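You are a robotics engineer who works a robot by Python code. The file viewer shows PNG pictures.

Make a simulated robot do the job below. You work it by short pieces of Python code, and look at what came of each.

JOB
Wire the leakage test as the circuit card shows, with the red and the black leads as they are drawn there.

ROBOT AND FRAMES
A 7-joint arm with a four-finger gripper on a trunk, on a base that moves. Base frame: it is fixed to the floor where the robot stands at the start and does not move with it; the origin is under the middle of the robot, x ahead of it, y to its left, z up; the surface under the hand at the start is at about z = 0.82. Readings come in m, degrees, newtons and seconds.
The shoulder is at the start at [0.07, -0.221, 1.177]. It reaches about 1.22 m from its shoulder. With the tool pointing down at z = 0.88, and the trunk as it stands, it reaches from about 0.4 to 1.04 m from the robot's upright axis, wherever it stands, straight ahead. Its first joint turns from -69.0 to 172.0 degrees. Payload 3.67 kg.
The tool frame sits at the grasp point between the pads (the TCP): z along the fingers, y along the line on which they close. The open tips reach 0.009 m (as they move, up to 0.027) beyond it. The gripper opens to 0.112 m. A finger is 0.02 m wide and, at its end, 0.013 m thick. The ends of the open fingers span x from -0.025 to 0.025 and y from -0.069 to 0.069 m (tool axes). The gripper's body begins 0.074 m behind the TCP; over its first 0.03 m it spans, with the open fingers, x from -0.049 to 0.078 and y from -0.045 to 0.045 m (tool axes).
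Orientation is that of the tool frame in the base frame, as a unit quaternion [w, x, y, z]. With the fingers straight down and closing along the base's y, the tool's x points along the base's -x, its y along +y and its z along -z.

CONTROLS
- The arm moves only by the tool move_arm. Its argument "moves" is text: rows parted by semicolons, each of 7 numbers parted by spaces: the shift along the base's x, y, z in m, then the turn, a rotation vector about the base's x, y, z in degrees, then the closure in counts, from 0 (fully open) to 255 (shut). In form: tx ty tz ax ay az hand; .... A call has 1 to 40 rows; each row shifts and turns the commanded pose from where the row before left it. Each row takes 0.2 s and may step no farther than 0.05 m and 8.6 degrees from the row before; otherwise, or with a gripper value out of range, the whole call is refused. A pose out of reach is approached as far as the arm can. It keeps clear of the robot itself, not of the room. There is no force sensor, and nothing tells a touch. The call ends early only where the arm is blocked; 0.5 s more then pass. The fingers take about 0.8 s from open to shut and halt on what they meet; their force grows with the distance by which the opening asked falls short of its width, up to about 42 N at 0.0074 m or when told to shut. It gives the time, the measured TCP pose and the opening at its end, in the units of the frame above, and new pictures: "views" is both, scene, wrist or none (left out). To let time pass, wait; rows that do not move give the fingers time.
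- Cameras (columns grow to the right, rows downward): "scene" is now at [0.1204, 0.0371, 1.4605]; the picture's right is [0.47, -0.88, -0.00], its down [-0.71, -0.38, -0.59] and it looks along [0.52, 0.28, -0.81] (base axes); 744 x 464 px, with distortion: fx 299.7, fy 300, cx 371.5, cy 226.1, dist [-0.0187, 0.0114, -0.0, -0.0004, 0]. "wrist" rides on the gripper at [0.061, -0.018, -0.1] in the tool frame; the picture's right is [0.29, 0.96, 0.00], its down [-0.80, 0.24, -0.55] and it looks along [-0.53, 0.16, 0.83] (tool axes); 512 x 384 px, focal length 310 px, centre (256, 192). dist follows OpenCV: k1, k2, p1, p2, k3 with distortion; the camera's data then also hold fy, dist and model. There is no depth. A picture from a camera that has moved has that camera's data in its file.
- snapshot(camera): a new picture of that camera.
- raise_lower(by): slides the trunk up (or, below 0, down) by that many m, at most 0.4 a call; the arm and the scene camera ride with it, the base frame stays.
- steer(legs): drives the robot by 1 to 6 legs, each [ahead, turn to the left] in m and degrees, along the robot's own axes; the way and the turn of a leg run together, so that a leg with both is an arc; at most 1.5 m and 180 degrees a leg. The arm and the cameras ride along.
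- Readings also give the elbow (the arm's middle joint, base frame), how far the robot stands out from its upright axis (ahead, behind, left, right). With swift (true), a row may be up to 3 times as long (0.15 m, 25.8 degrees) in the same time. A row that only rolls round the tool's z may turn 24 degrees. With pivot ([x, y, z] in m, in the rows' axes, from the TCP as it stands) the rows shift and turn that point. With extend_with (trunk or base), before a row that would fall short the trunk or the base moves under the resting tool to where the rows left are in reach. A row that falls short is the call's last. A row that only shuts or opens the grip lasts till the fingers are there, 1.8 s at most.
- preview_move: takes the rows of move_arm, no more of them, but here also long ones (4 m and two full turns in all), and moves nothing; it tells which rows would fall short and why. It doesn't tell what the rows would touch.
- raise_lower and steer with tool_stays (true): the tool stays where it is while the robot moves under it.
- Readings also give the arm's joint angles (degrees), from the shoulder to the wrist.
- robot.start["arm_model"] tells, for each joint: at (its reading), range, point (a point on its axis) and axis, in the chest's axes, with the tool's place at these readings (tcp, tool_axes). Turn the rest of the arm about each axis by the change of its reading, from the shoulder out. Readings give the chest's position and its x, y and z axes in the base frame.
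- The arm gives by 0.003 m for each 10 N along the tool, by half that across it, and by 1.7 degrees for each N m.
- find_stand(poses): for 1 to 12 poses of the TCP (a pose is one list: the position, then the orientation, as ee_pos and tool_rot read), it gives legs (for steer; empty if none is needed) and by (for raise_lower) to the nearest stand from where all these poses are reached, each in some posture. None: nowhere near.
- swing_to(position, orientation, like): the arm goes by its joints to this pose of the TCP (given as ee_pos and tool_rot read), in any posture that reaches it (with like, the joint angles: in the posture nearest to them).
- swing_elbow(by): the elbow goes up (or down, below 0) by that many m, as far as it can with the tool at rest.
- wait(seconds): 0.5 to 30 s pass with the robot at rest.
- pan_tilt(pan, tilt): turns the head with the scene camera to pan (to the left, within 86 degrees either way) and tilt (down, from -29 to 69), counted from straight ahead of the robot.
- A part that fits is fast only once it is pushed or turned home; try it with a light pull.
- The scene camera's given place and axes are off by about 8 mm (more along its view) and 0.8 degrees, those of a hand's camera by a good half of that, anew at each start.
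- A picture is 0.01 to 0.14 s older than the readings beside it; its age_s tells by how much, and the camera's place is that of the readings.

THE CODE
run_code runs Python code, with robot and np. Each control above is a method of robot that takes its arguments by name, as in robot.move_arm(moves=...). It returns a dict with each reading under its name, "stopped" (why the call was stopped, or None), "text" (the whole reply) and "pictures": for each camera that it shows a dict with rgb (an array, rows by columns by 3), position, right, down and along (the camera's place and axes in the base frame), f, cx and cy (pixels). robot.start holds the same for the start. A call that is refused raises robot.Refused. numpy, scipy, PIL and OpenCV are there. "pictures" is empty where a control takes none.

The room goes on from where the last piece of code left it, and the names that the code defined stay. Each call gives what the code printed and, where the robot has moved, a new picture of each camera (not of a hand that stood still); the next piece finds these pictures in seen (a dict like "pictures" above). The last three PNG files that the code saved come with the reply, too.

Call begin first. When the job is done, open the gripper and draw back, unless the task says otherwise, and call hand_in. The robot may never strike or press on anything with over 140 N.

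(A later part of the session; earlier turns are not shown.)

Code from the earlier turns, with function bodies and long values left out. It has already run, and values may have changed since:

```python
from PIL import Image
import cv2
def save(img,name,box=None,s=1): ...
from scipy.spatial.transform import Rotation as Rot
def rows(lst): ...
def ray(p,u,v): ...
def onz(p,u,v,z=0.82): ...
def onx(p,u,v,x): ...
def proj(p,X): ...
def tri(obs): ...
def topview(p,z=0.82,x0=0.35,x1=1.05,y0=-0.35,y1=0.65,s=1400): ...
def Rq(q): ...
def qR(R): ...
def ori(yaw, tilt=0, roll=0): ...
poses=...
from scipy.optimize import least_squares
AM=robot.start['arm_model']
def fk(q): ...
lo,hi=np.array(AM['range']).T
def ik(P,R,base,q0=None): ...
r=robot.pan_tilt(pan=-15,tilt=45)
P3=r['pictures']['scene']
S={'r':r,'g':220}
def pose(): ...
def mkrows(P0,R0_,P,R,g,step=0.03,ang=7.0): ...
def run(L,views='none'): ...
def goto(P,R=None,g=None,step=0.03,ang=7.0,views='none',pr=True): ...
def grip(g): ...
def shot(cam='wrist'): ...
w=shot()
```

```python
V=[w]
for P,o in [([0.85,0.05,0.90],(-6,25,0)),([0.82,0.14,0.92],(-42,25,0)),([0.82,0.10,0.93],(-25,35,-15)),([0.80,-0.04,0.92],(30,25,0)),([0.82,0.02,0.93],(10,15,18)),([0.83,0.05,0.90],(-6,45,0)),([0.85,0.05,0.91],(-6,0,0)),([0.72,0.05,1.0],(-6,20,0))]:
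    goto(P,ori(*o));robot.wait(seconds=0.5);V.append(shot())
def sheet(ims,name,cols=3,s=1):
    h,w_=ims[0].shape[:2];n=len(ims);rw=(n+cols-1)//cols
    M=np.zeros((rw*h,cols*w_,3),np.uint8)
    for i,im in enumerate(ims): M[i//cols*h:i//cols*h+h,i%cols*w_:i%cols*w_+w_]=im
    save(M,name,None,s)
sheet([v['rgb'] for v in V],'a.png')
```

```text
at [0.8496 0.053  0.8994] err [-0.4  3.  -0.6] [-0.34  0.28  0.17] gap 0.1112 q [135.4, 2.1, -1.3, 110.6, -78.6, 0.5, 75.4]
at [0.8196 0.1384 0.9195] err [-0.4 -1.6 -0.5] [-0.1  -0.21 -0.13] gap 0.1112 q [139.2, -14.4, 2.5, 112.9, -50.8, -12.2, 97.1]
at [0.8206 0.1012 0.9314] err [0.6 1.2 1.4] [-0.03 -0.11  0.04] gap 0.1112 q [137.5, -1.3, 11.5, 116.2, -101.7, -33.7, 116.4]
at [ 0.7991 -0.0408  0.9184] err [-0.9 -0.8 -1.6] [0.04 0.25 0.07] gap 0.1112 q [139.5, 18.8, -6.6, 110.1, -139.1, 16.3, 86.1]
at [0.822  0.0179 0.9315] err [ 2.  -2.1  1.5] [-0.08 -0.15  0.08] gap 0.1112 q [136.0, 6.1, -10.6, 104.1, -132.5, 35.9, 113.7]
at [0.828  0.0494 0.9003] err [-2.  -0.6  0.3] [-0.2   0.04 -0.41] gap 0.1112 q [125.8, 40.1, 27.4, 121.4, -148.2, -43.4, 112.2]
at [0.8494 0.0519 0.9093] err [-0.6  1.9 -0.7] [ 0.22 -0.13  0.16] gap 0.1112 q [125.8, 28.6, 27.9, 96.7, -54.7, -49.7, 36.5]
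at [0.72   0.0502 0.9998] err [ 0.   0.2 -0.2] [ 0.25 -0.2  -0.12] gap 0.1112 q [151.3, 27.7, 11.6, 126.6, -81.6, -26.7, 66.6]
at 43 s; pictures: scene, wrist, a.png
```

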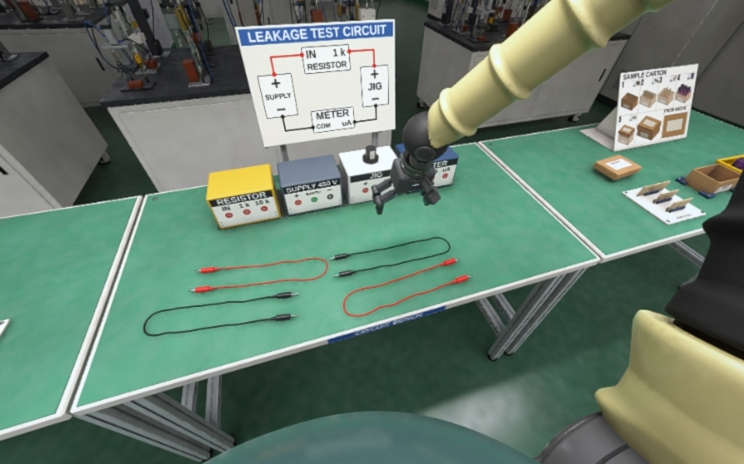

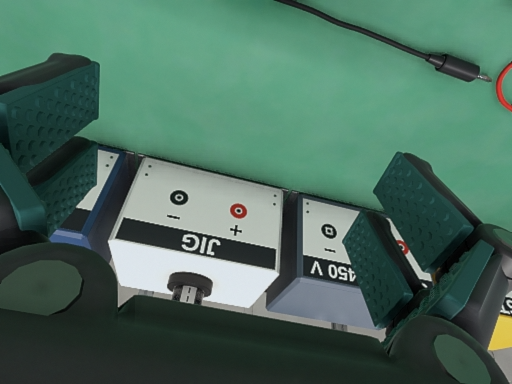

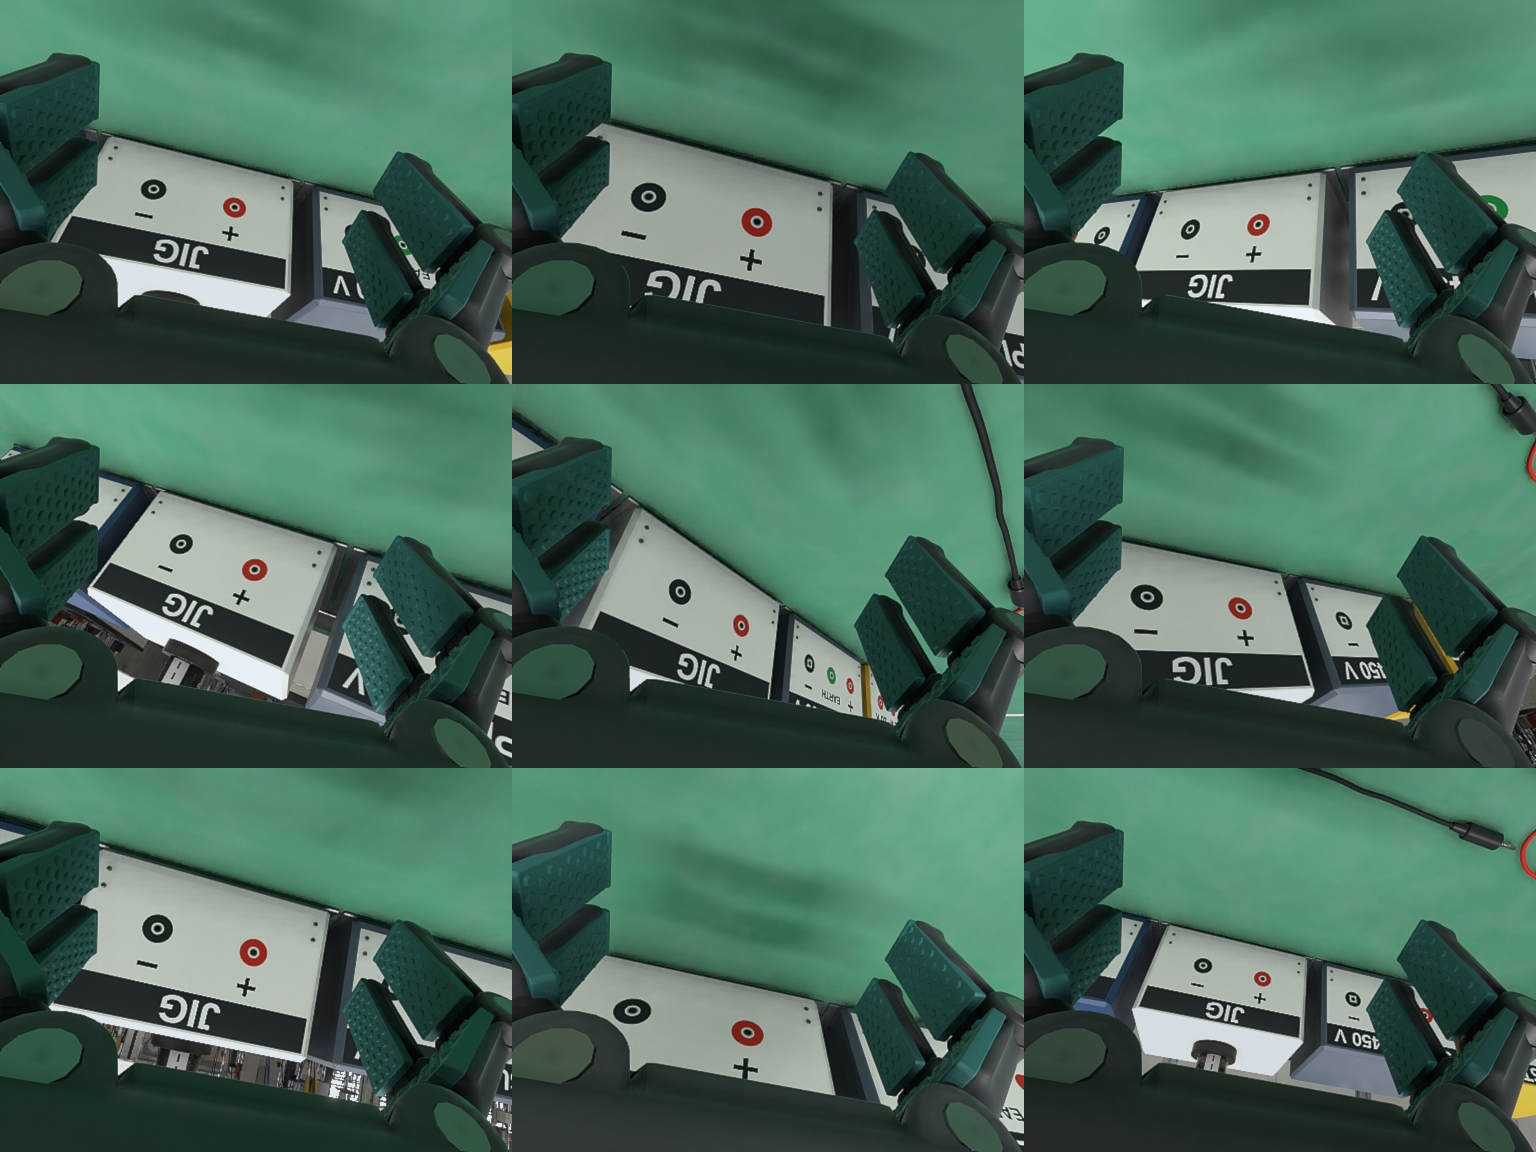

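```python
def panel_x(y): return 0.945+0.105*(y-0.05)
for y0 in (-0.14,0.25,0.46):
    for dx,dy,z,o in [(-0.10,0.0,0.90,(-6,22,0)),(-0.13,0.05,0.92,(-30,20,0)),(-0.13,-0.05,0.92,(15,15,0))]:
        goto([panel_x(y0)+dx,y0+dy,z],ori(*o));robot.wait(seconds=0.5);V.append(shot())
sheet([v['rgb'] for v in V[9:]],'a.png')
```

```text
at [ 0.8247 -0.139   0.8985] err [-0.3  1.  -1.5] [0.   0.19 0.04] gap 0.1112 q [135.6, 40.8, 10.2, 103.8, -77.2, -25.5, 40.5]
at [ 0.7957 -0.0909  0.92  ] err [ 0.7 -0.9  0. ] [-0.18 -0.01 -0.41] gap 0.1112 q [139.6, 27.5, 4.5, 110.6, -79.6, -25.7, 77.9]
at [ 0.7947 -0.1918  0.9197] err [-0.3 -1.8 -0.3] [0.   0.39 0.42] gap 0.1112 q [136.4, 54.0, 17.9, 99.1, -65.6, -42.6, -0.8]
at [0.8649 0.2504 0.9014] err [-1.1  0.4  1.4] [-0.1  -0.05 -0.09] gap 0.1112 q [131.9, 1.7, 21.4, 106.9, -78.6, -20.9, 83.3]
at [0.8377 0.3007 0.9202] err [1.7 0.7 0.2] [-0.19  0.02 -0.28] gap 0.1112 q [134.4, -5.0, 25.0, 106.3, -65.7, -30.9, 101.3]
at [0.8354 0.2001 0.9205] err [-0.6  0.1  0.5] [ 0.24 -0.04 -0.02] gap 0.1112 q [129.1, 20.7, 30.4, 108.6, -71.4, -32.1, 43.4]
at [0.8898 0.4611 0.8991] err [ 1.8  1.1 -0.9] [-0.27  0.2   0.23] gap 0.1112 q [126.5, -11.2, 33.5, 93.4, -68.3, -32.1, 83.8]
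at [0.8569 0.5074 0.9198] err [-1.1 -2.6 -0.2] [0.23 0.02 0.01] gap 0.1112 q [126.8, -14.7, 39.1, 90.1, -62.1, -45.5, 104.8]
at [0.8592 0.4118 0.9224] err [1.1 1.8 2.4] [ 0.13 -0.3   0.2 ] gap 0.1112 q [122.6, 5.1, 43.2, 99.0, -71.4, -39.0, 56.6]
at 66 s; pictures: scene, wrist, a.png
```

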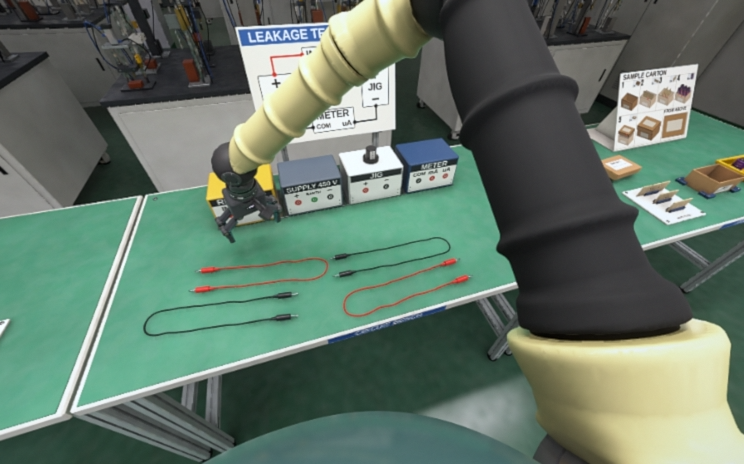

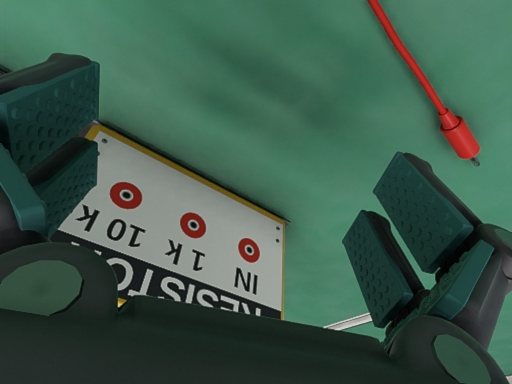

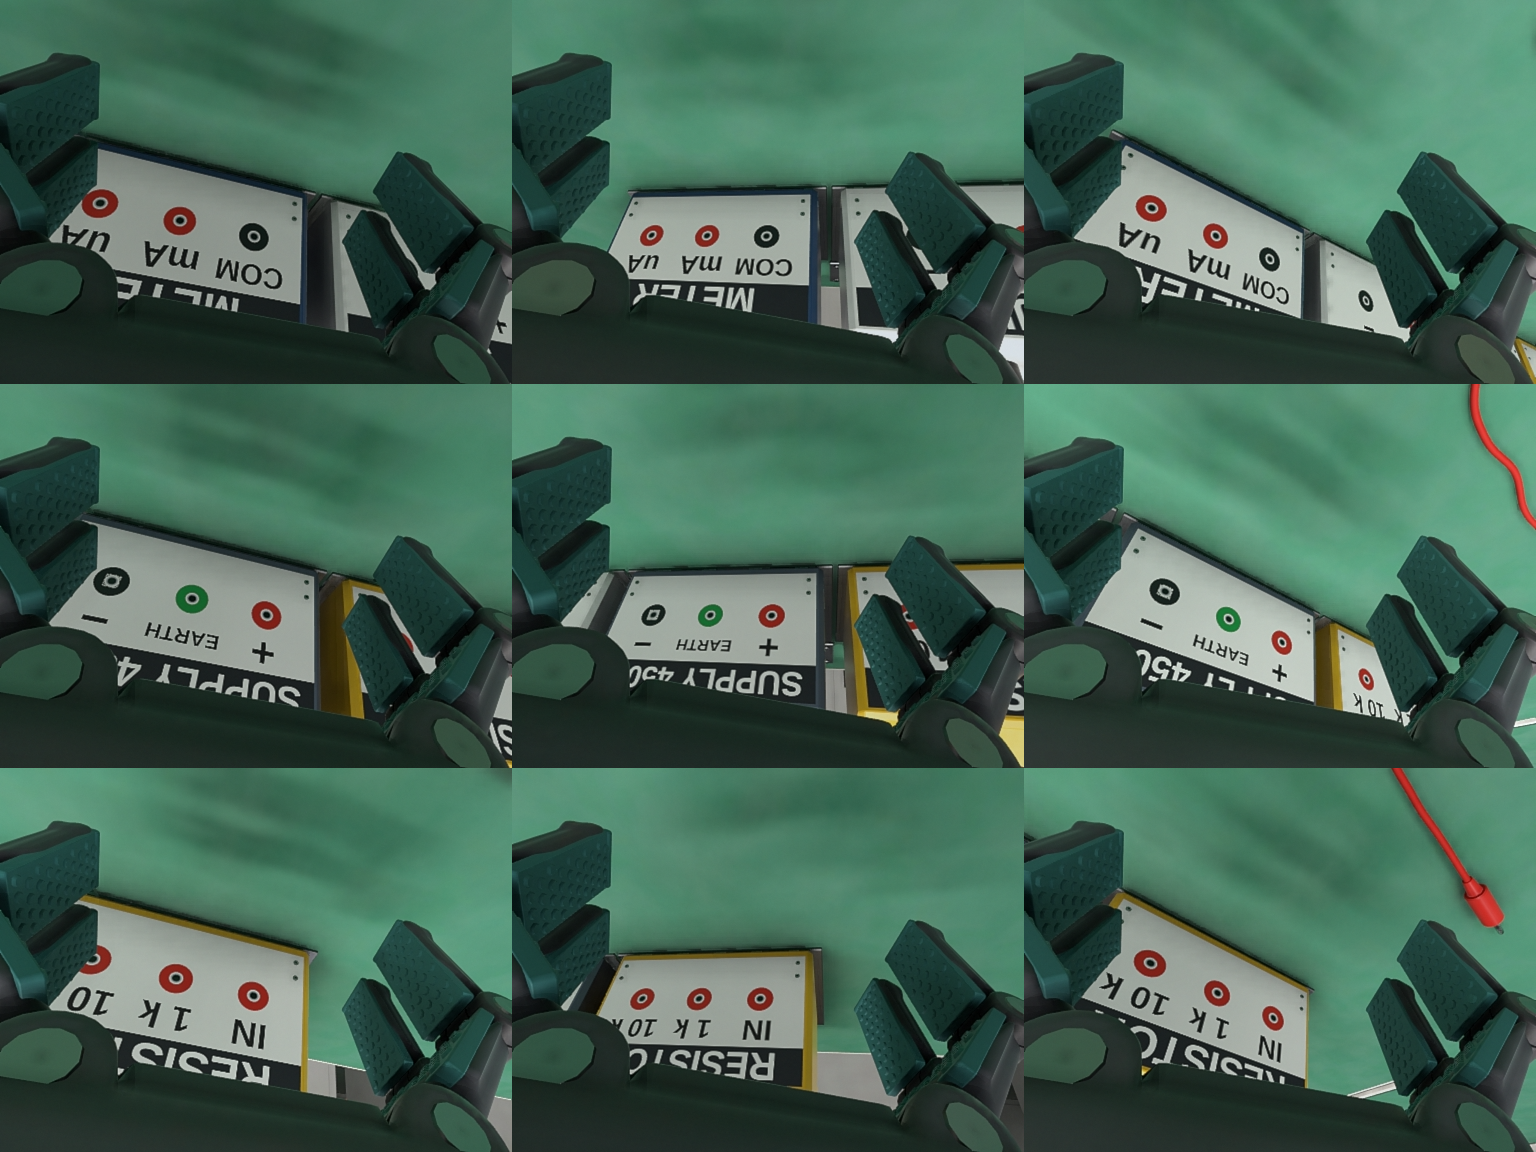

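```python
def crop(img,u,v,h=25,s=8):
    im=Image.fromarray(img).crop((u-h,v-h,u+h,v+h)).resize((2*h*s,2*h*s),Image.BICUBIC);return np.array(im)
sheet([crop(V[12]['rgb'],112,197),crop(V[13]['rgb'],141,231),crop(V[14]['rgb'],140,207),crop(V[9]['rgb'],254,236),crop(V[1]['rgb'],136,197),crop(V[12]['rgb'],266,231)],'a.png')
```

```text
at 66 s; pictures: a.png
```

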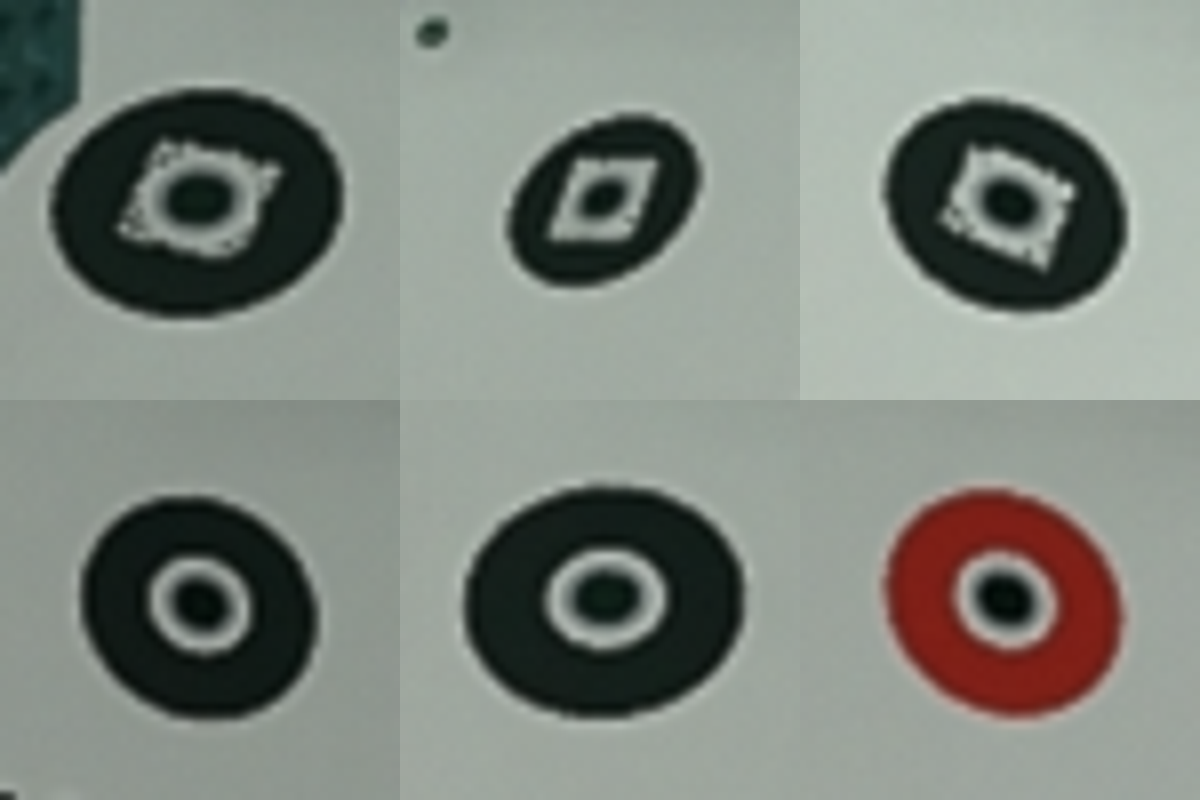

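```python
raw={0:{'J-':(153,189),'J+':(234,207)},1:{'J-':(136,197),'J+':(245,222)},2:{'J-':(166,229),'J+':(234,224),'COM':(78,235)},
3:{'J-':(181,160),'J+':(254,186)},4:{'J-':(168,208),'J+':(229,241),'S-':(297,279),'E':(319,292),'S+':(338,302)},5:{'J-':(122,213),'J+':(216,224),'S-':(320,236)},
6:{'J-':(157,161),'J+':(253,184)},7:{'J-':(120,243),'J+':(235,264)},8:{'J-':(178,197),'J+':(238,211),'S-':(329,231)},
9:{'uA':(100,203),'mA':(180,220),'COM':(254,236)},10:{'uA':(140,235),'mA':(195,236),'COM':(254,236)},11:{'uA':(127,208),'mA':(191,235),'COM':(245,259),'J-':(342,300)},
12:{'S-':(112,197),'E':(192,214),'S+':(266,231)},13:{'S-':(141,231),'E':(198,231),'S+':(259,232)},14:{'S-':(140,207),'E':(204,235),'S+':(257,258),'10k':(342,294)},
15:{'1k':(176,210),'IN':(253,228)},16:{'10k':(130,231),'1k':(187,231),'IN':(248,230)},17:{'10k':(126,195),'1k':(193,225),'IN':(249,250)}}
names=['uA','mA','COM','J-','J+','S-','E','S+','10k','1k','IN']
SK={n:tri([(V[i],*raw[i][n]) for i in raw if n in raw[i]]) for n in names}
def fix(p,c):
    q=dict(p);Rc=np.c_[p['right'],p['down'],p['along']];Rc=Rot.from_matrix(Rc).as_matrix()
    Rn=Rc@Rot.from_rotvec(c[3:6]).as_matrix()
    q['position']=p['position']+Rc@c[:3];q['right'],q['down'],q['along']=Rn.T
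    if len(c)>6:q['f']=p['f']*(1+c[6]);q['cx']=p['cx']+c[7];q['cy']=p['cy']+c[8]
    return q
PY=-5.8
NN=np.array([np.cos(np.radians(PY)),np.sin(np.radians(PY)),0]);LL=np.array([-NN[1],NN[0],0]);UP=np.array([0,0,1.])
def onplane(p,u,v,X,n):
    o,d=ray(p,u,v);return o+d*((X-o)@n)/(d@n)
def rect(p,X,a,b,h=0.016,res=0.0002):
    g=np.arange(-h,h+1e-9,res);A,B=np.meshgrid(g,g)
    uv=proj(p,X+A.reshape(-1,1)*a+B.reshape(-1,1)*b).reshape(len(g),len(g),2).astype(np.float32)
    return cv2.remap(p['rgb'],uv[...,0],uv[...,1],cv2.INTER_CUBIC),A,B
def refine(p,u,v,X):
    from scipy.ndimage import map_coordinates
    C=onplane(p,u,v,X,NN)
    for it in range(2):
        im,A,B=rect(p,C,LL,UP);g=im.astype(float)[...,2]
        pts=[];c0=(len(A)-1)/2
        for th in np.linspace(0,2*np.pi,48,endpoint=False):
            rr=np.arange(0.0068,0.0145,0.0001);pr=map_coordinates(g,[c0+rr*np.sin(th)/0.0002,c0+rr*np.cos(th)/0.0002],order=1)
            lo_,hi_=pr[3:15].mean(),pr[-10:].mean()
            if hi_-lo_<30: continue
            k=np.argmax(pr[5:]>(lo_+hi_)/2)+5;f=((lo_+hi_)/2-pr[k-1])/(pr[k]-pr[k-1]+1e-9);r_=rr[k-1]+f*0.0001
            pts.append((r_*np.cos(th),r_*np.sin(th)))
        pts=np.array(pts);s=least_squares(lambda x:(np.hypot(*(pts-x[:2]).T)-x[2])*1000,[0,0,0.01],loss='soft_l1',f_scale=0.2)
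        C=C+s.x[0]*LL+s.x[1]*UP
    return proj(p,C)[0],s.x[2]
obs=[]
for i in raw:
    for n,(u,v) in raw[i].items():
        uv,rad=refine(V[i],u,v,SK[n]);obs.append((i,n,uv))
def BA(nc):
    def f(x):
        c=x[:nc];X=dict(zip(names,x[nc:].reshape(-1,3)));F={i:fix(V[i],c) for i in raw}
        return np.concatenate([proj(F[i],X[n])[0]-uv for i,n,uv in obs])
    s=least_squares(f,np.r_[np.zeros(nc),np.concatenate([SK[n] for n in names])],x_scale='jac')
    cov=np.linalg.inv(s.jac.T@s.jac)*s.fun.var()
    print('rms',s.fun.std(),'c',np.round(s.x[:3]*1000,2),np.round(np.degrees(s.x[3:6]),2),s.x[6:nc],'sd',np.round(np.sqrt(np.diag(cov))[:3]*1000,2),np.round(np.degrees(np.sqrt(np.diag(cov))[3:6]),2),np.sqrt(np.diag(cov))[6:nc])
    return s
s9=BA(9);s6=BA(6)
CAL=s6.x[:6];SK=dict(zip(names,s6.x[6:].reshape(-1,3)))
for n,X9 in zip(names,s9.x[9:].reshape(-1,3)):print(n,np.round(SK[n],4),np.round([SK[n]@NN,SK[n]@LL],4),np.round((X9-SK[n])*1000,1))
print([(o[0],o[1],tuple(np.round(e,1))) for o,e in zip(obs,s6.fun.reshape(-1,2)) if np.abs(e).max()>0.8], rad)
```

```text
rms 0.8422302565697997 c [ 6.64  3.22 -2.14] [-1.38 -0.95 -0.1 ] [ 2.65926777e-03 -6.35008516e+00  6.01648840e+00] sd [1.16 1.2  3.3 ] [1.31 0.78 0.17] [0.01298611 4.64014046 7.18623159]
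rms 0.8520113916767217 c [ 6.86  3.48 -2.92] [-0.26  0.13 -0.18] [] sd [1.08 1.1  0.93] [0.13 0.15 0.14] []
uA [ 0.9085 -0.2217  0.8775] [ 0.9263 -0.1287] [-0.2 -0.2 -0.2]
mA [ 0.9122 -0.1719  0.8776] [ 0.9249 -0.0788] [ 0.   0.  -0.4]
COM [ 0.9164 -0.1222  0.8773] [ 0.9241 -0.029 ] [-0.9 -0.1  0.1]
J- [ 0.9275 -0.0074  0.8764] [0.9235 0.0864] [ 0.1 -0.1 -0.4]
J+ [0.9335 0.0627 0.8762] [0.9224 0.1567] [-0.1  0.1 -0.3]
S- [0.9433 0.1773 0.8764] [0.9205 0.2717] [-0.1 -0.2 -0.3]
E [0.9476 0.2271 0.8758] [0.9198 0.3217] [ 0.   0.1 -0.4]
S+ [0.9517 0.277  0.8758] [0.9188 0.3718] [ 0.1  0.  -0.5]
10k [0.9612 0.3754 0.8768] [0.9183 0.4706] [-0.1 -0.2 -0.3]
1k [0.9684 0.4255 0.8748] [0.9204 0.5212] [-0.   0.  -0.4]
IN [0.9721 0.4762 0.8751] [0.919 0.572] [ 0.   0.1 -0.4]
[(1, 'J-', (np.float64(-1.1), np.float64(-0.2))), (1, 'J+', (np.float64(-1.0), np.float64(-0.3))), (2, 'J-', (np.float64(0.7), np.float64(0.9))), (2, 'J+', (np.float64(0.7), np.float64(1.2))), (3, 'J-', (np.float64(0.3), np.float64(-0.9))), (3, 'J+', (np.float64(0.4), np.float64(-0.9))), (4, 'J-', (np.float64(-0.5), np.float64(1.0))), (5, 'J-', (np.float64(0.6), np.float64(-2.6))), (5, 'J+', (np.float64(0.3), np.float64(-2.4))), (5, 'S-', (np.float64(0.0), np.float64(-1.8))), (6, 'J-', (np.float64(-0.3), np.float64(1.4))), (6, 'J+', (np.float64(-0.1), np.float64(1.1))), (7, 'J-', (np.float64(0.5), np.float64(1.4))), (7, 'J+', (np.float64(0.3), np.float64(1.1))), (8, 'J-', (np.float64(-0.2), np.float64(-1.1))), (8, 'J+', (np.float64(-0.3), np.float64(-1.1))), (8, 'S-', (np.float64(-0.7), np.float64(-0.9))), (9, 'uA', (np.float64(-0.5), np.float64(-0.9))), (9, 'COM', (np.float64(-0.2), np.float64(-0.9))), (10, 'uA', (np.float64(0.5), np.float64(0.8))), (10, 'mA', (np.float64(0.3), np.float64(1.0))), (10, 'COM', (np.float64(0.4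), np.float64(0.9))), (12, 'S-', (np.float64(-0.5), np.float64(-0.9))), (12, 'E', (np.float64(-0.3), np.float64(-1.3))), (12, 'S+', (np.float64(-0.1), np.float64(-1.2))), (14, 'S-', (np.float64(0.1), np.float64(1.9))), (14, 'E', (np.float64(-0.1), np.float64(1.0))), (14, 'S+', (np.float64(-0.3), np.float64(0.8))), (14, '10k', (np.float64(-2.1), np.float64(1.7))), (15, '1k', (np.float64(-1.2), np.float64(0.8))), (15, 'IN', (np.float64(-1.4), np.float64(0.7))), (16, '10k', (np.float64(-1.2), np.float64(-0.2))), (16, '1k', (np.float64(0.9), np.float64(-0.2))), (16, 'IN', (np.float64(0.9), np.float64(-0.0))), (17, '10k', (np.float64(1.9), np.float64(-0.6))), (17, '1k', (np.float64(0.8), np.float64(-0.8))), (17, 'IN', (np.float64(1.0), np.float64(-0.8)))] 0.010240289950949711
at 66 s; pictures: none, as the robot has not moved
```

```python
def wshot():
    robot.wait(seconds=0.5);return shot()
goto([0.78,0.30,0.97],ori(30,0))
B=[]
for P,o in [([0.725,0.25,0.93],(85,0,0)),([0.725,0.30,0.90],(85,-25,0)),([0.735,0.235,0.92],(40,-10,0)),([0.735,0.21,0.90],(85,0,0))]:
    goto(P,ori(*o));B.append(wshot())
sheet([v['rgb'] for v in B],'a.png',2,1.5)
```

```text
at [0.7802 0.2978 0.9673] err [ 0.2 -2.2 -2.7] [ 0.06 -0.22 -0.45] gap 0.1112 q [125.2, 19.2, 46.6, 106.8, -61.5, -55.7, 29.4]
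at [0.724  0.2509 0.9291] err [-1.   0.9 -0.9] [-0.42 -0.23  0.54] gap 0.1112 q [121.3, 28.4, 48.7, 116.0, -73.5, -57.5, -19.2]
at [0.7256 0.2994 0.901 ] err [ 0.6 -0.6  1. ] [ 0.22  0.2  -0.44] gap 0.1112 q [120.6, 8.2, 45.6, 108.5, -71.2, -71.4, -10.1]
at [0.7355 0.2355 0.9196] err [ 0.5  0.5 -0.4] [-0.1  -0.14 -0.06] gap 0.1112 q [123.2, 22.0, 43.1, 110.0, -62.6, -61.4, 18.1]
at [0.734  0.2105 0.9011] err [-1.   0.5  1.1] [-0.25 -0.07  0.06] gap 0.1112 q [120.1, 30.7, 45.5, 114.9, -75.3, -55.7, -22.2]
at 77 s; pictures: scene, wrist, a.png
```

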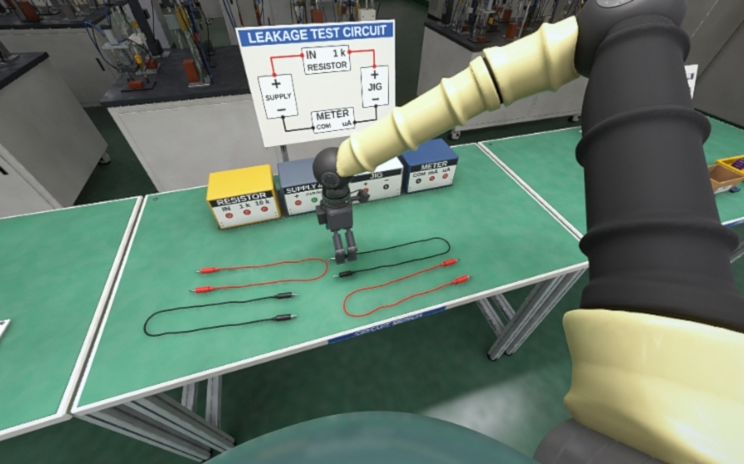

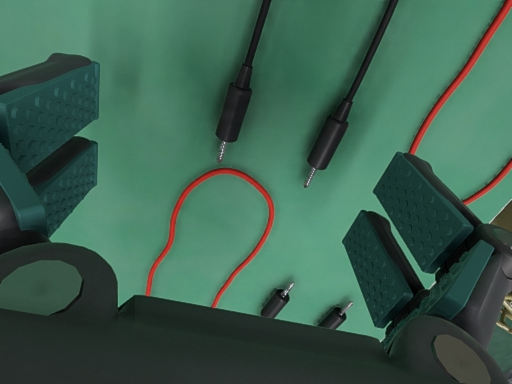

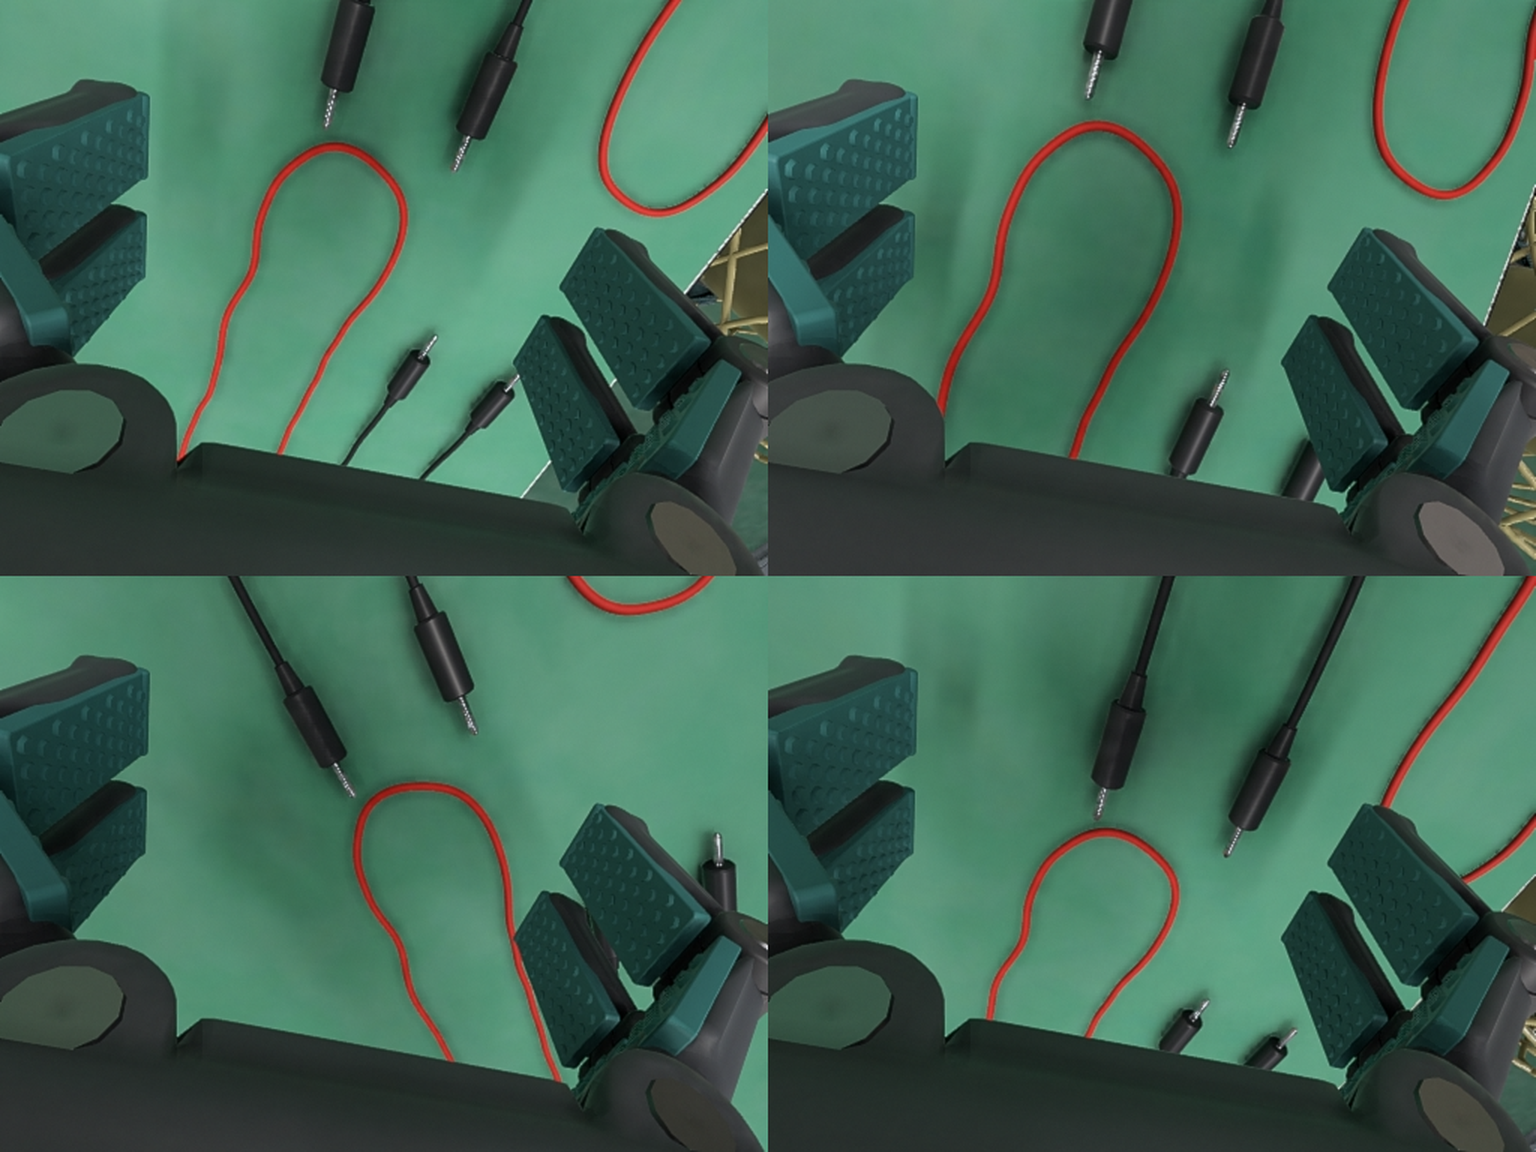

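```python
FB=[fix(b,CAL) for b in B]
def px(i,u,v): return ((u-768*(i%2)+0.5)/1.5-0.5,(v-576*(i//2)+0.5)/1.5-0.5)
tipsA=[(327,124),(1089,96),(353,794),(1098,817)];tipsB=[(456,168),(1231,145),(474,732),(1228,854)]
for T in (tipsA,tipsB):
    X=tri([(FB[i],*px(i,*T[i])) for i in range(4)]);print(X,[np.round(proj(FB[i],X)[0]-px(i,*T[i]),1) for i in range(4)])
def tv(p,C,z,h=0.05,res=0.00015,yaw=0):
    a=np.array([np.sin(np.radians(yaw)),-np.cos(np.radians(yaw)),0]);b=-np.array([np.cos(np.radians(yaw)),np.sin(np.radians(yaw)),0])
    im,A,B_=rect(p,np.array([C[0],C[1],z]),a,b,h,res);im=np.ascontiguousarray(im)
    n=len(im);c=(n-1)/2
    for k in range(-int(h*100),int(h*100)+1):
        j=int(round(c+k*0.01/res))
        if 0<=j<n: im[j,::5]=(255,255,0) if k else (255,0,255);im[::5,j]=(255,255,0) if k else (255,0,255)
    return im
sheet([tv(f,(0.725,0.235),X[2]) for f in FB],'a.png',2)
```

```text
[0.74402516 0.24349025 0.83205071] [array([-1.3,  2.9]), array([ 0.6, -0.4]), array([ 0.1, -2.5]), array([-1.2, -0.7])]
[0.68538401 0.25024705 0.83166114] [array([-1.7,  2.5]), array([ 0.4, -0.6]), array([ 0.9, -3.1]), array([-1.4, -0.5])]
at 77 s; pictures: a.png
```

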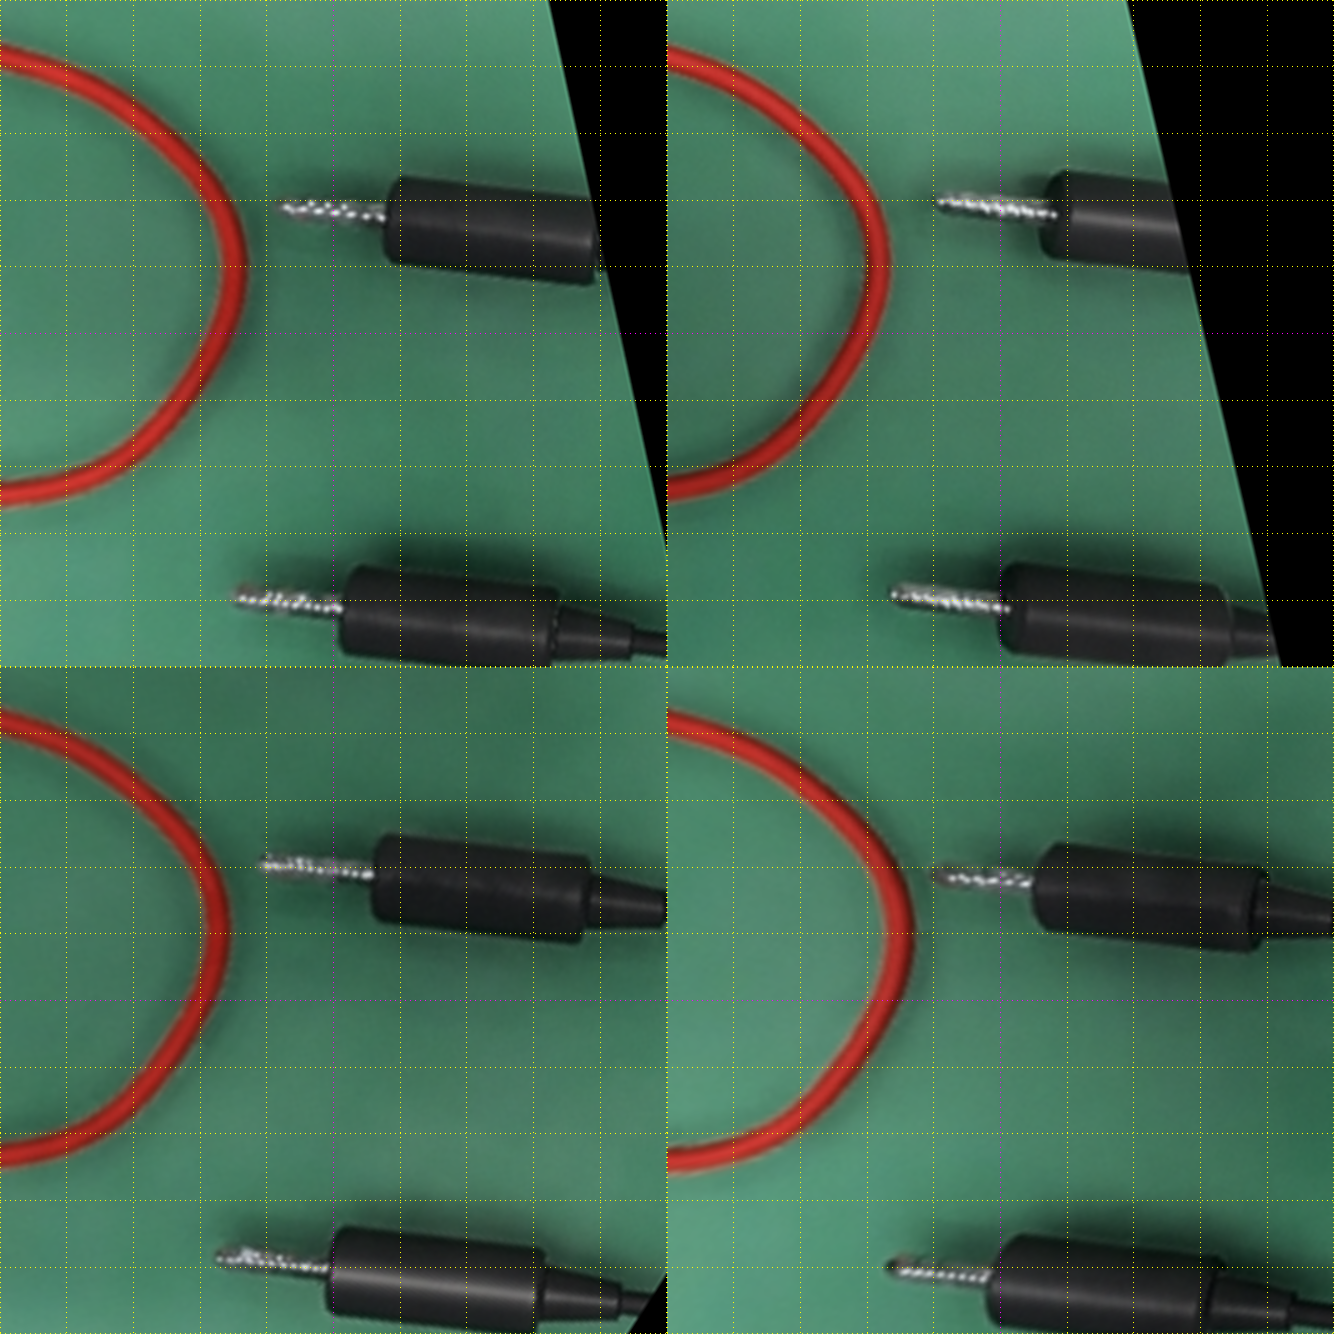

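```python
ALL=V+B;nV=len(V)
obs2=list(obs)
for i in range(4):
    obs2+= [(nV+i,'tA',np.array(px(i,*tipsA[i]))),(nV+i,'tB',np.array(px(i,*tipsB[i])))]
obs2+=[(nV+0,'tC',np.array(px(0,436,336))),(nV+1,'tC',np.array(px(1,1226,372))),(nV+2,'tC',np.array(px(2,718,835))),(nV+3,'tC',np.array(px(3,1206,1000)))]
names2=names+['tA','tB','tC'];X0=dict(SK);X0.update(tA=np.array([0.744,0.2435,0.832]),tB=np.array([0.685,0.25,0.832]),tC=np.array([0.68,0.36,0.832]))
def BA2(ALL,obs2,names2,X0,sp=0.0006,sr=np.radians(0.1),pix=0.4):
    n=len(ALL);m=len(names2)
    def f(x):
        c=x[:6];X=dict(zip(names2,x[6:6+3*m].reshape(-1,3)));D=x[6+3*m:].reshape(n,6)
        F=[fix(ALL[i],c+D[i]) for i in range(n)]
        return np.r_[np.concatenate([proj(F[i],X[k])[0]-uv for i,k,uv in obs2])/pix,(D[:,:3]/sp).ravel(),(D[:,3:]/sr).ravel(),c[:3]/0.004,c[3:]/np.radians(0.5)]
    s=least_squares(f,np.r_[CAL,np.concatenate([X0[k] for k in names2]),np.zeros(6*n)],x_scale=0.001,max_nfev=15)
    sd=np.sqrt(np.diag(np.linalg.inv(s.jac.T@s.jac)))
    print('cal',np.round(s.x[:3]*1000,2),np.round(np.degrees(s.x[3:6]),2),'sd',np.round(sd[:3]*1000,2),np.round(np.degrees(sd[3:6]),2))
    X=dict(zip(names2,s.x[6:6+3*m].reshape(-1,3)));D=s.x[6+3*m:].reshape(n,6)
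    print('pix rms',s.fun[:2*len(obs2)].std()*pix)
    return s.x[:6],X,D
c2,X2,D=BA2(ALL,obs2,names2,X0)
for k in names2:print(k,np.round(X2[k],4),np.round([X2[k]@NN,X2[k]@LL],4))
print(np.round(np.c_[D[:,:3]*1000,np.degrees(D[:,3:])],2))
```

```text
cal [ 16.21 -13.86   4.77] [-2.42 -1.04 -0.81] sd [1.   0.95 0.99] [0.13 0.16 0.1 ]
pix rms 3.153665218777231
uA [ 0.9071 -0.2184  0.8681] [ 0.9245 -0.1256]
mA [ 0.911  -0.1684  0.8678] [ 0.9234 -0.0755]
COM [ 0.9144 -0.1188  0.8681] [ 0.9217 -0.0258]
J- [ 0.9255 -0.0032  0.8666] [0.9211 0.0903]
J+ [0.9309 0.0664 0.8663] [0.9195 0.1602]
S- [0.9418 0.1806 0.8671] [0.9187 0.2749]
E [0.9459 0.2307 0.8669] [0.9178 0.3251]
S+ [0.9498 0.2804 0.8667] [0.9166 0.375 ]
10k [0.9586 0.38   0.8675] [0.9153 0.475 ]
1k [0.9638 0.4301 0.8663] [0.9154 0.5253]
IN [0.9676 0.4801 0.8662] [0.9141 0.5754]
tA [0.7359 0.2326 0.8375] [0.7086 0.3058]
tB [0.6842 0.238  0.8401] [0.6566 0.3059]
tC [0.642  0.3476 0.814 ] [0.6036 0.4107]
[[ 5.200e-01 -9.500e-01  1.600e-01  1.200e-01  7.000e-02  2.000e-02]
 [-6.900e-01  5.700e-01 -4.400e-01 -6.000e-02 -8.000e-02 -1.000e-02]
 [-4.000e-01 -8.900e-01  3.900e-01  2.700e-01  3.000e-02  3.600e-01]
 [ 1.630e+00 -9.800e-01 -2.100e-01  1.400e-01  1.800e-01  8.000e-02]
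 [ 3.800e-01  7.000e-01  5.000e-01  2.600e-01  6.000e-02 -3.800e-01]
 [-1.260e+00 -1.470e+00 -1.600e-01  2.200e-01 -1.400e-01 -4.000e-02]
 [ 1.900e-01  2.000e-01 -1.050e+00 -2.000e-02 -0.000e+00 -1.000e-02]
 [-6.900e-01  2.400e+00  6.900e-01 -2.000e-01 -4.000e-02 -4.000e-02]
 [ 9.800e-01 -2.540e+00  2.500e-01  4.300e-01  1.900e-01  1.400e-01]
 [-7.400e-01  6.100e-01 -7.500e-01 -7.000e-02 -9.000e-02  5.000e-02]
 [-4.200e-01 -6.000e-02  1.500e-01  4.000e-02 -1.000e-02  1.500e-01]
 [-1.000e-01  9.900e-01  3.000e-01  5.000e-02 -5.000e-02 -2.800e-01]
 [-7.300e-01  7.700e-01 -1.040e+00 -9.000e-02 -1.000e-01  2.000e-02]
 [-5.500e-01  1.000e-02  9.000e-02  3.000e-02 -3.000e-02  1.400e-01]
 [-3.000e-01  1.910e+00  4.200e-01 -1.200e-01 -8.000e-02 -1.500e-01]
 [-7.500e-01  1.210e+00 -3.900e-01 -1.200e-01 -8.000e-02 -1.000e-02]
 [-5.400e-01 -1.090e+00 -2.100e-01  1.500e-01 -7.000e-02  1.500e-01]
 [ 1.270e+00  7.700e-01  6.300e-01 -1.000e-02  1.500e-01 -1.500e-01]
 [ 4.100e-01  1.090e+00 -4.260e+00 -4.000e-01  1.330e+00 -1.020e+00]
 [ 2.400e+00 -1.360e+00 -1.266e+01 -6.500e-01  9.700e-01 -7.700e-01]
 [ 1.300e-01 -5.530e+00  1.844e+01 -5.000e-02 -3.540e+00  3.010e+00]
 [-3.700e-01  3.350e+00 -7.400e-01 -1.000e-02  1.300e+00 -1.300e+00]]
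at 77 s; pictures: none, as the robot has not moved
```

```python
obs2=[o for o in obs2 if not(o[0]==nV+2 and o[1]=='tC')]
np.set_printoptions(suppress=True,linewidth=150)
c2,X2,D=BA2(ALL,obs2,names2,X0)
for k in names2:print(k,np.round(X2[k],4),np.round([X2[k]@NN,X2[k]@LL],4))
print(np.round(np.c_[D[:,:3]*1000,np.degrees(D[:,3:])],2))
# nominal mount
Ms=[(v['R'].T@(v['position']-v['P']),v['R'].T@np.c_[v['right'],v['down'],v['along']]) for v in ALL]
tM=np.mean([m[0] for m in Ms],0);RM=Rot.from_matrix([m[1] for m in Ms]).mean().as_matrix();print(tM,np.std([m[0] for m in Ms],0));print(RM)
print('corrected cam in tool',tM+RM@c2[:3])
def toolcam(c,rgb=None):
    p={'position':tM,'right':RM[:,0],'down':RM[:,1],'along':RM[:,2],'f':309.7,'cx':256.,'cy':192.,'rgb':rgb};return fix(p,c)
TC=toolcam(c2)
for nm,(u,v),y in [('L rear tip',(99,62),-0.0556),('L rear tip2',(98,118),-0.0556),('L front tip',(97,141),-0.0556),('L front tip2',(97,183),-0.0556),('R rear',(399,152),0.0556),('R rear2',(373,191),0.0556),('R front',(361,210),0.0556),('R front2',(342,241),0.0556)]:
    print(nm,np.round(onplane(TC,u,v,np.array([0,y,0]),np.array([0,1.,0]))*1000,1),np.round(onz(TC,u,v,0.009)*1000,1))
```

```text
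cal [ 4.46  2.7  -1.65] [-0.14  0.32 -0.06] sd [1.1 1.  1. ] [0.14 0.18 0.1 ]
pix rms 0.12630545414147118
uA [ 0.9085 -0.2232  0.8757] [ 0.9264 -0.1302]
mA [ 0.9125 -0.1735  0.8757] [ 0.9254 -0.0804]
COM [ 0.917  -0.1239  0.8755] [ 0.9248 -0.0306]
J- [ 0.927  -0.009   0.8752] [0.9232 0.0847]
J+ [0.9332 0.0607 0.8751] [0.9223 0.1547]
S- [0.9435 0.1754 0.8749] [0.921  0.2699]
E [0.948  0.2252 0.8747] [0.9204 0.3198]
S+ [0.9524 0.275  0.8746] [0.9197 0.3699]
10k [0.9609 0.3744 0.8751] [0.9181 0.4696]
1k [0.9657 0.4242 0.8748] [0.9178 0.5196]
IN [0.97   0.4742 0.8748] [0.9171 0.5698]
tA [0.7455 0.2428 0.8311] [0.7171 0.3169]
tB [0.687  0.2497 0.8306] [0.6582 0.3178]
tC [0.6698 0.3444 0.8301] [0.6315 0.4103]
[[-0.1  -0.03 -0.02  0.   -0.01  0.  ]
 [-0.47 -0.2  -0.15  0.02 -0.05  0.  ]
 [ 0.31  0.87 -0.1  -0.11  0.03 -0.01]
 [ 0.29 -0.6   0.02  0.07  0.04  0.01]
 [ 0.01  0.26 -0.16 -0.04  0.02 -0.02]
 [-0.14 -0.98  0.08  0.11 -0.02  0.03]
 [-0.15  0.38 -0.12 -0.04 -0.02 -0.02]
 [ 0.11  0.73  0.03 -0.07  0.01 -0.02]
 [-0.38 -0.44  0.17  0.08 -0.07  0.01]
 [ 0.05 -0.59 -0.1   0.06  0.    0.02]
 [ 0.42  0.58 -0.02 -0.07  0.05 -0.01]
 [ 0.23 -0.24  0.03  0.04  0.04 -0.04]
 [-0.18 -0.42 -0.26  0.04 -0.02  0.01]
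 [ 0.17  0.7   0.02 -0.08  0.03 -0.01]
 [-0.19  0.67  0.28 -0.08 -0.04  0.03]
 [-0.51  0.14 -0.05 -0.01 -0.05 -0.  ]
 [-0.13  0.04 -0.15 -0.   -0.03  0.01]
 [ 1.15 -0.53  0.4   0.06  0.14  0.  ]
 [-0.49  0.85  0.4  -0.09 -0.06  0.  ]
 [ 0.26 -0.29  0.2   0.03  0.01  0.05]
 [ 0.18 -0.43 -0.4   0.05  0.02 -0.  ]
 [-0.32 -0.41 -0.14  0.02  0.01 -0.05]]
[ 0.0611999  -0.01860896 -0.0990634 ] [0.00101749 0.00113596 0.00067238]
[[ 0.28809877 -0.797239   -0.53048005]
 [ 0.95760058  0.23957237  0.16001942]
 [-0.00048536 -0.5540894   0.83245703]]
corrected cam in tool [ 0.06120962 -0.01395805 -0.10193464]
L rear tip [ 27.  -55.6   3.9] [ 25.3 -57.6   9. ]
L rear tip2 [  7.5 -55.6   4.1] [  5.  -57.5   9. ]
L front tip [ -1.6 -55.6   3.7] [ -4.7 -57.7   9. ]
L front tip2 [-21.2 -55.6   4.6] [-24.7 -57.3   9. ]
R rear [25.8 55.6  6.7] [25.1 57.   9. ]
R rear2 [ 6.  55.6  7.9] [ 5.4 56.3  9. ]
R front [-4.8 55.6  8.1] [-5.3 56.2  9. ]
R front2 [-24.1  55.6   8. ] [-24.9  56.3   9. ]
at 77 s; pictures: none, as the robot has not moved
```

```python
CAL=c2;SK={k:X2[k] for k in names};TC=toolcam(CAL)
def wshot(t=0.5):
    S['r']=robot.wait(seconds=t);p=shot();q=fix(p,CAL);q['raw']=p
    Rc=Rot.from_matrix(np.c_[p['right'],p['down'],p['along']]).as_matrix();q['Rt']=Rc@RM.T;q['Pt']=p['position']-q['Rt']@tM
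    return q
def hd(yaw): return np.array([np.cos(np.radians(yaw)),np.sin(np.radians(yaw)),0])
ZP=0.8306
tip=X2['tA'].copy();yaw=84
G=tip-hd(yaw)*0.047;G[2]=0.875
goto(G,ori(yaw),g=165)
for k in range(3):
    w=wshot();print(w['P'],np.round(w['Pt'],4),S['r']['tool_rot'],S['r']['finger_gap'],proj(w,tip))
    run([[0,0,0,0,0,0,165]]);print(' ',S['r']['ee_pos'])
w=wshot()
save(np.hstack([cv2.resize(w['rgb'],None,fx=667/384,fy=667/384),tv(w,tip-hd(yaw)*0.02,ZP,yaw=yaw)]),'a.png')
```

```text
at [0.7416 0.1965 0.8737] err [ 1.   0.4 -1.3] [ 0.4  -0.1   0.25] gap 0.0392 q [118.0, 31.4, 44.2, 113.7, -77.1, -54.0, -22.3]
[0.7418 0.1967 0.8739] [0.7416 0.1976 0.8746] [0.003, -0.671, 0.742, 0.001] 0.0392 [[225.9930932  204.46418866]]
  [0.7417, 0.1966, 0.8738]
[0.7417 0.1966 0.8738] [0.7416 0.1976 0.8746] [0.003, -0.671, 0.742, 0.002] 0.0392 [[225.98254364 204.43498992]]
  [0.7417, 0.1966, 0.8738]
[0.7418 0.1966 0.8739] [0.7416 0.1976 0.8746] [0.003, -0.671, 0.742, 0.002] 0.0392 [[225.99316749 204.43422876]]
  [0.7417, 0.1966, 0.8738]
at 81 s; pictures: scene, wrist, a.png
```

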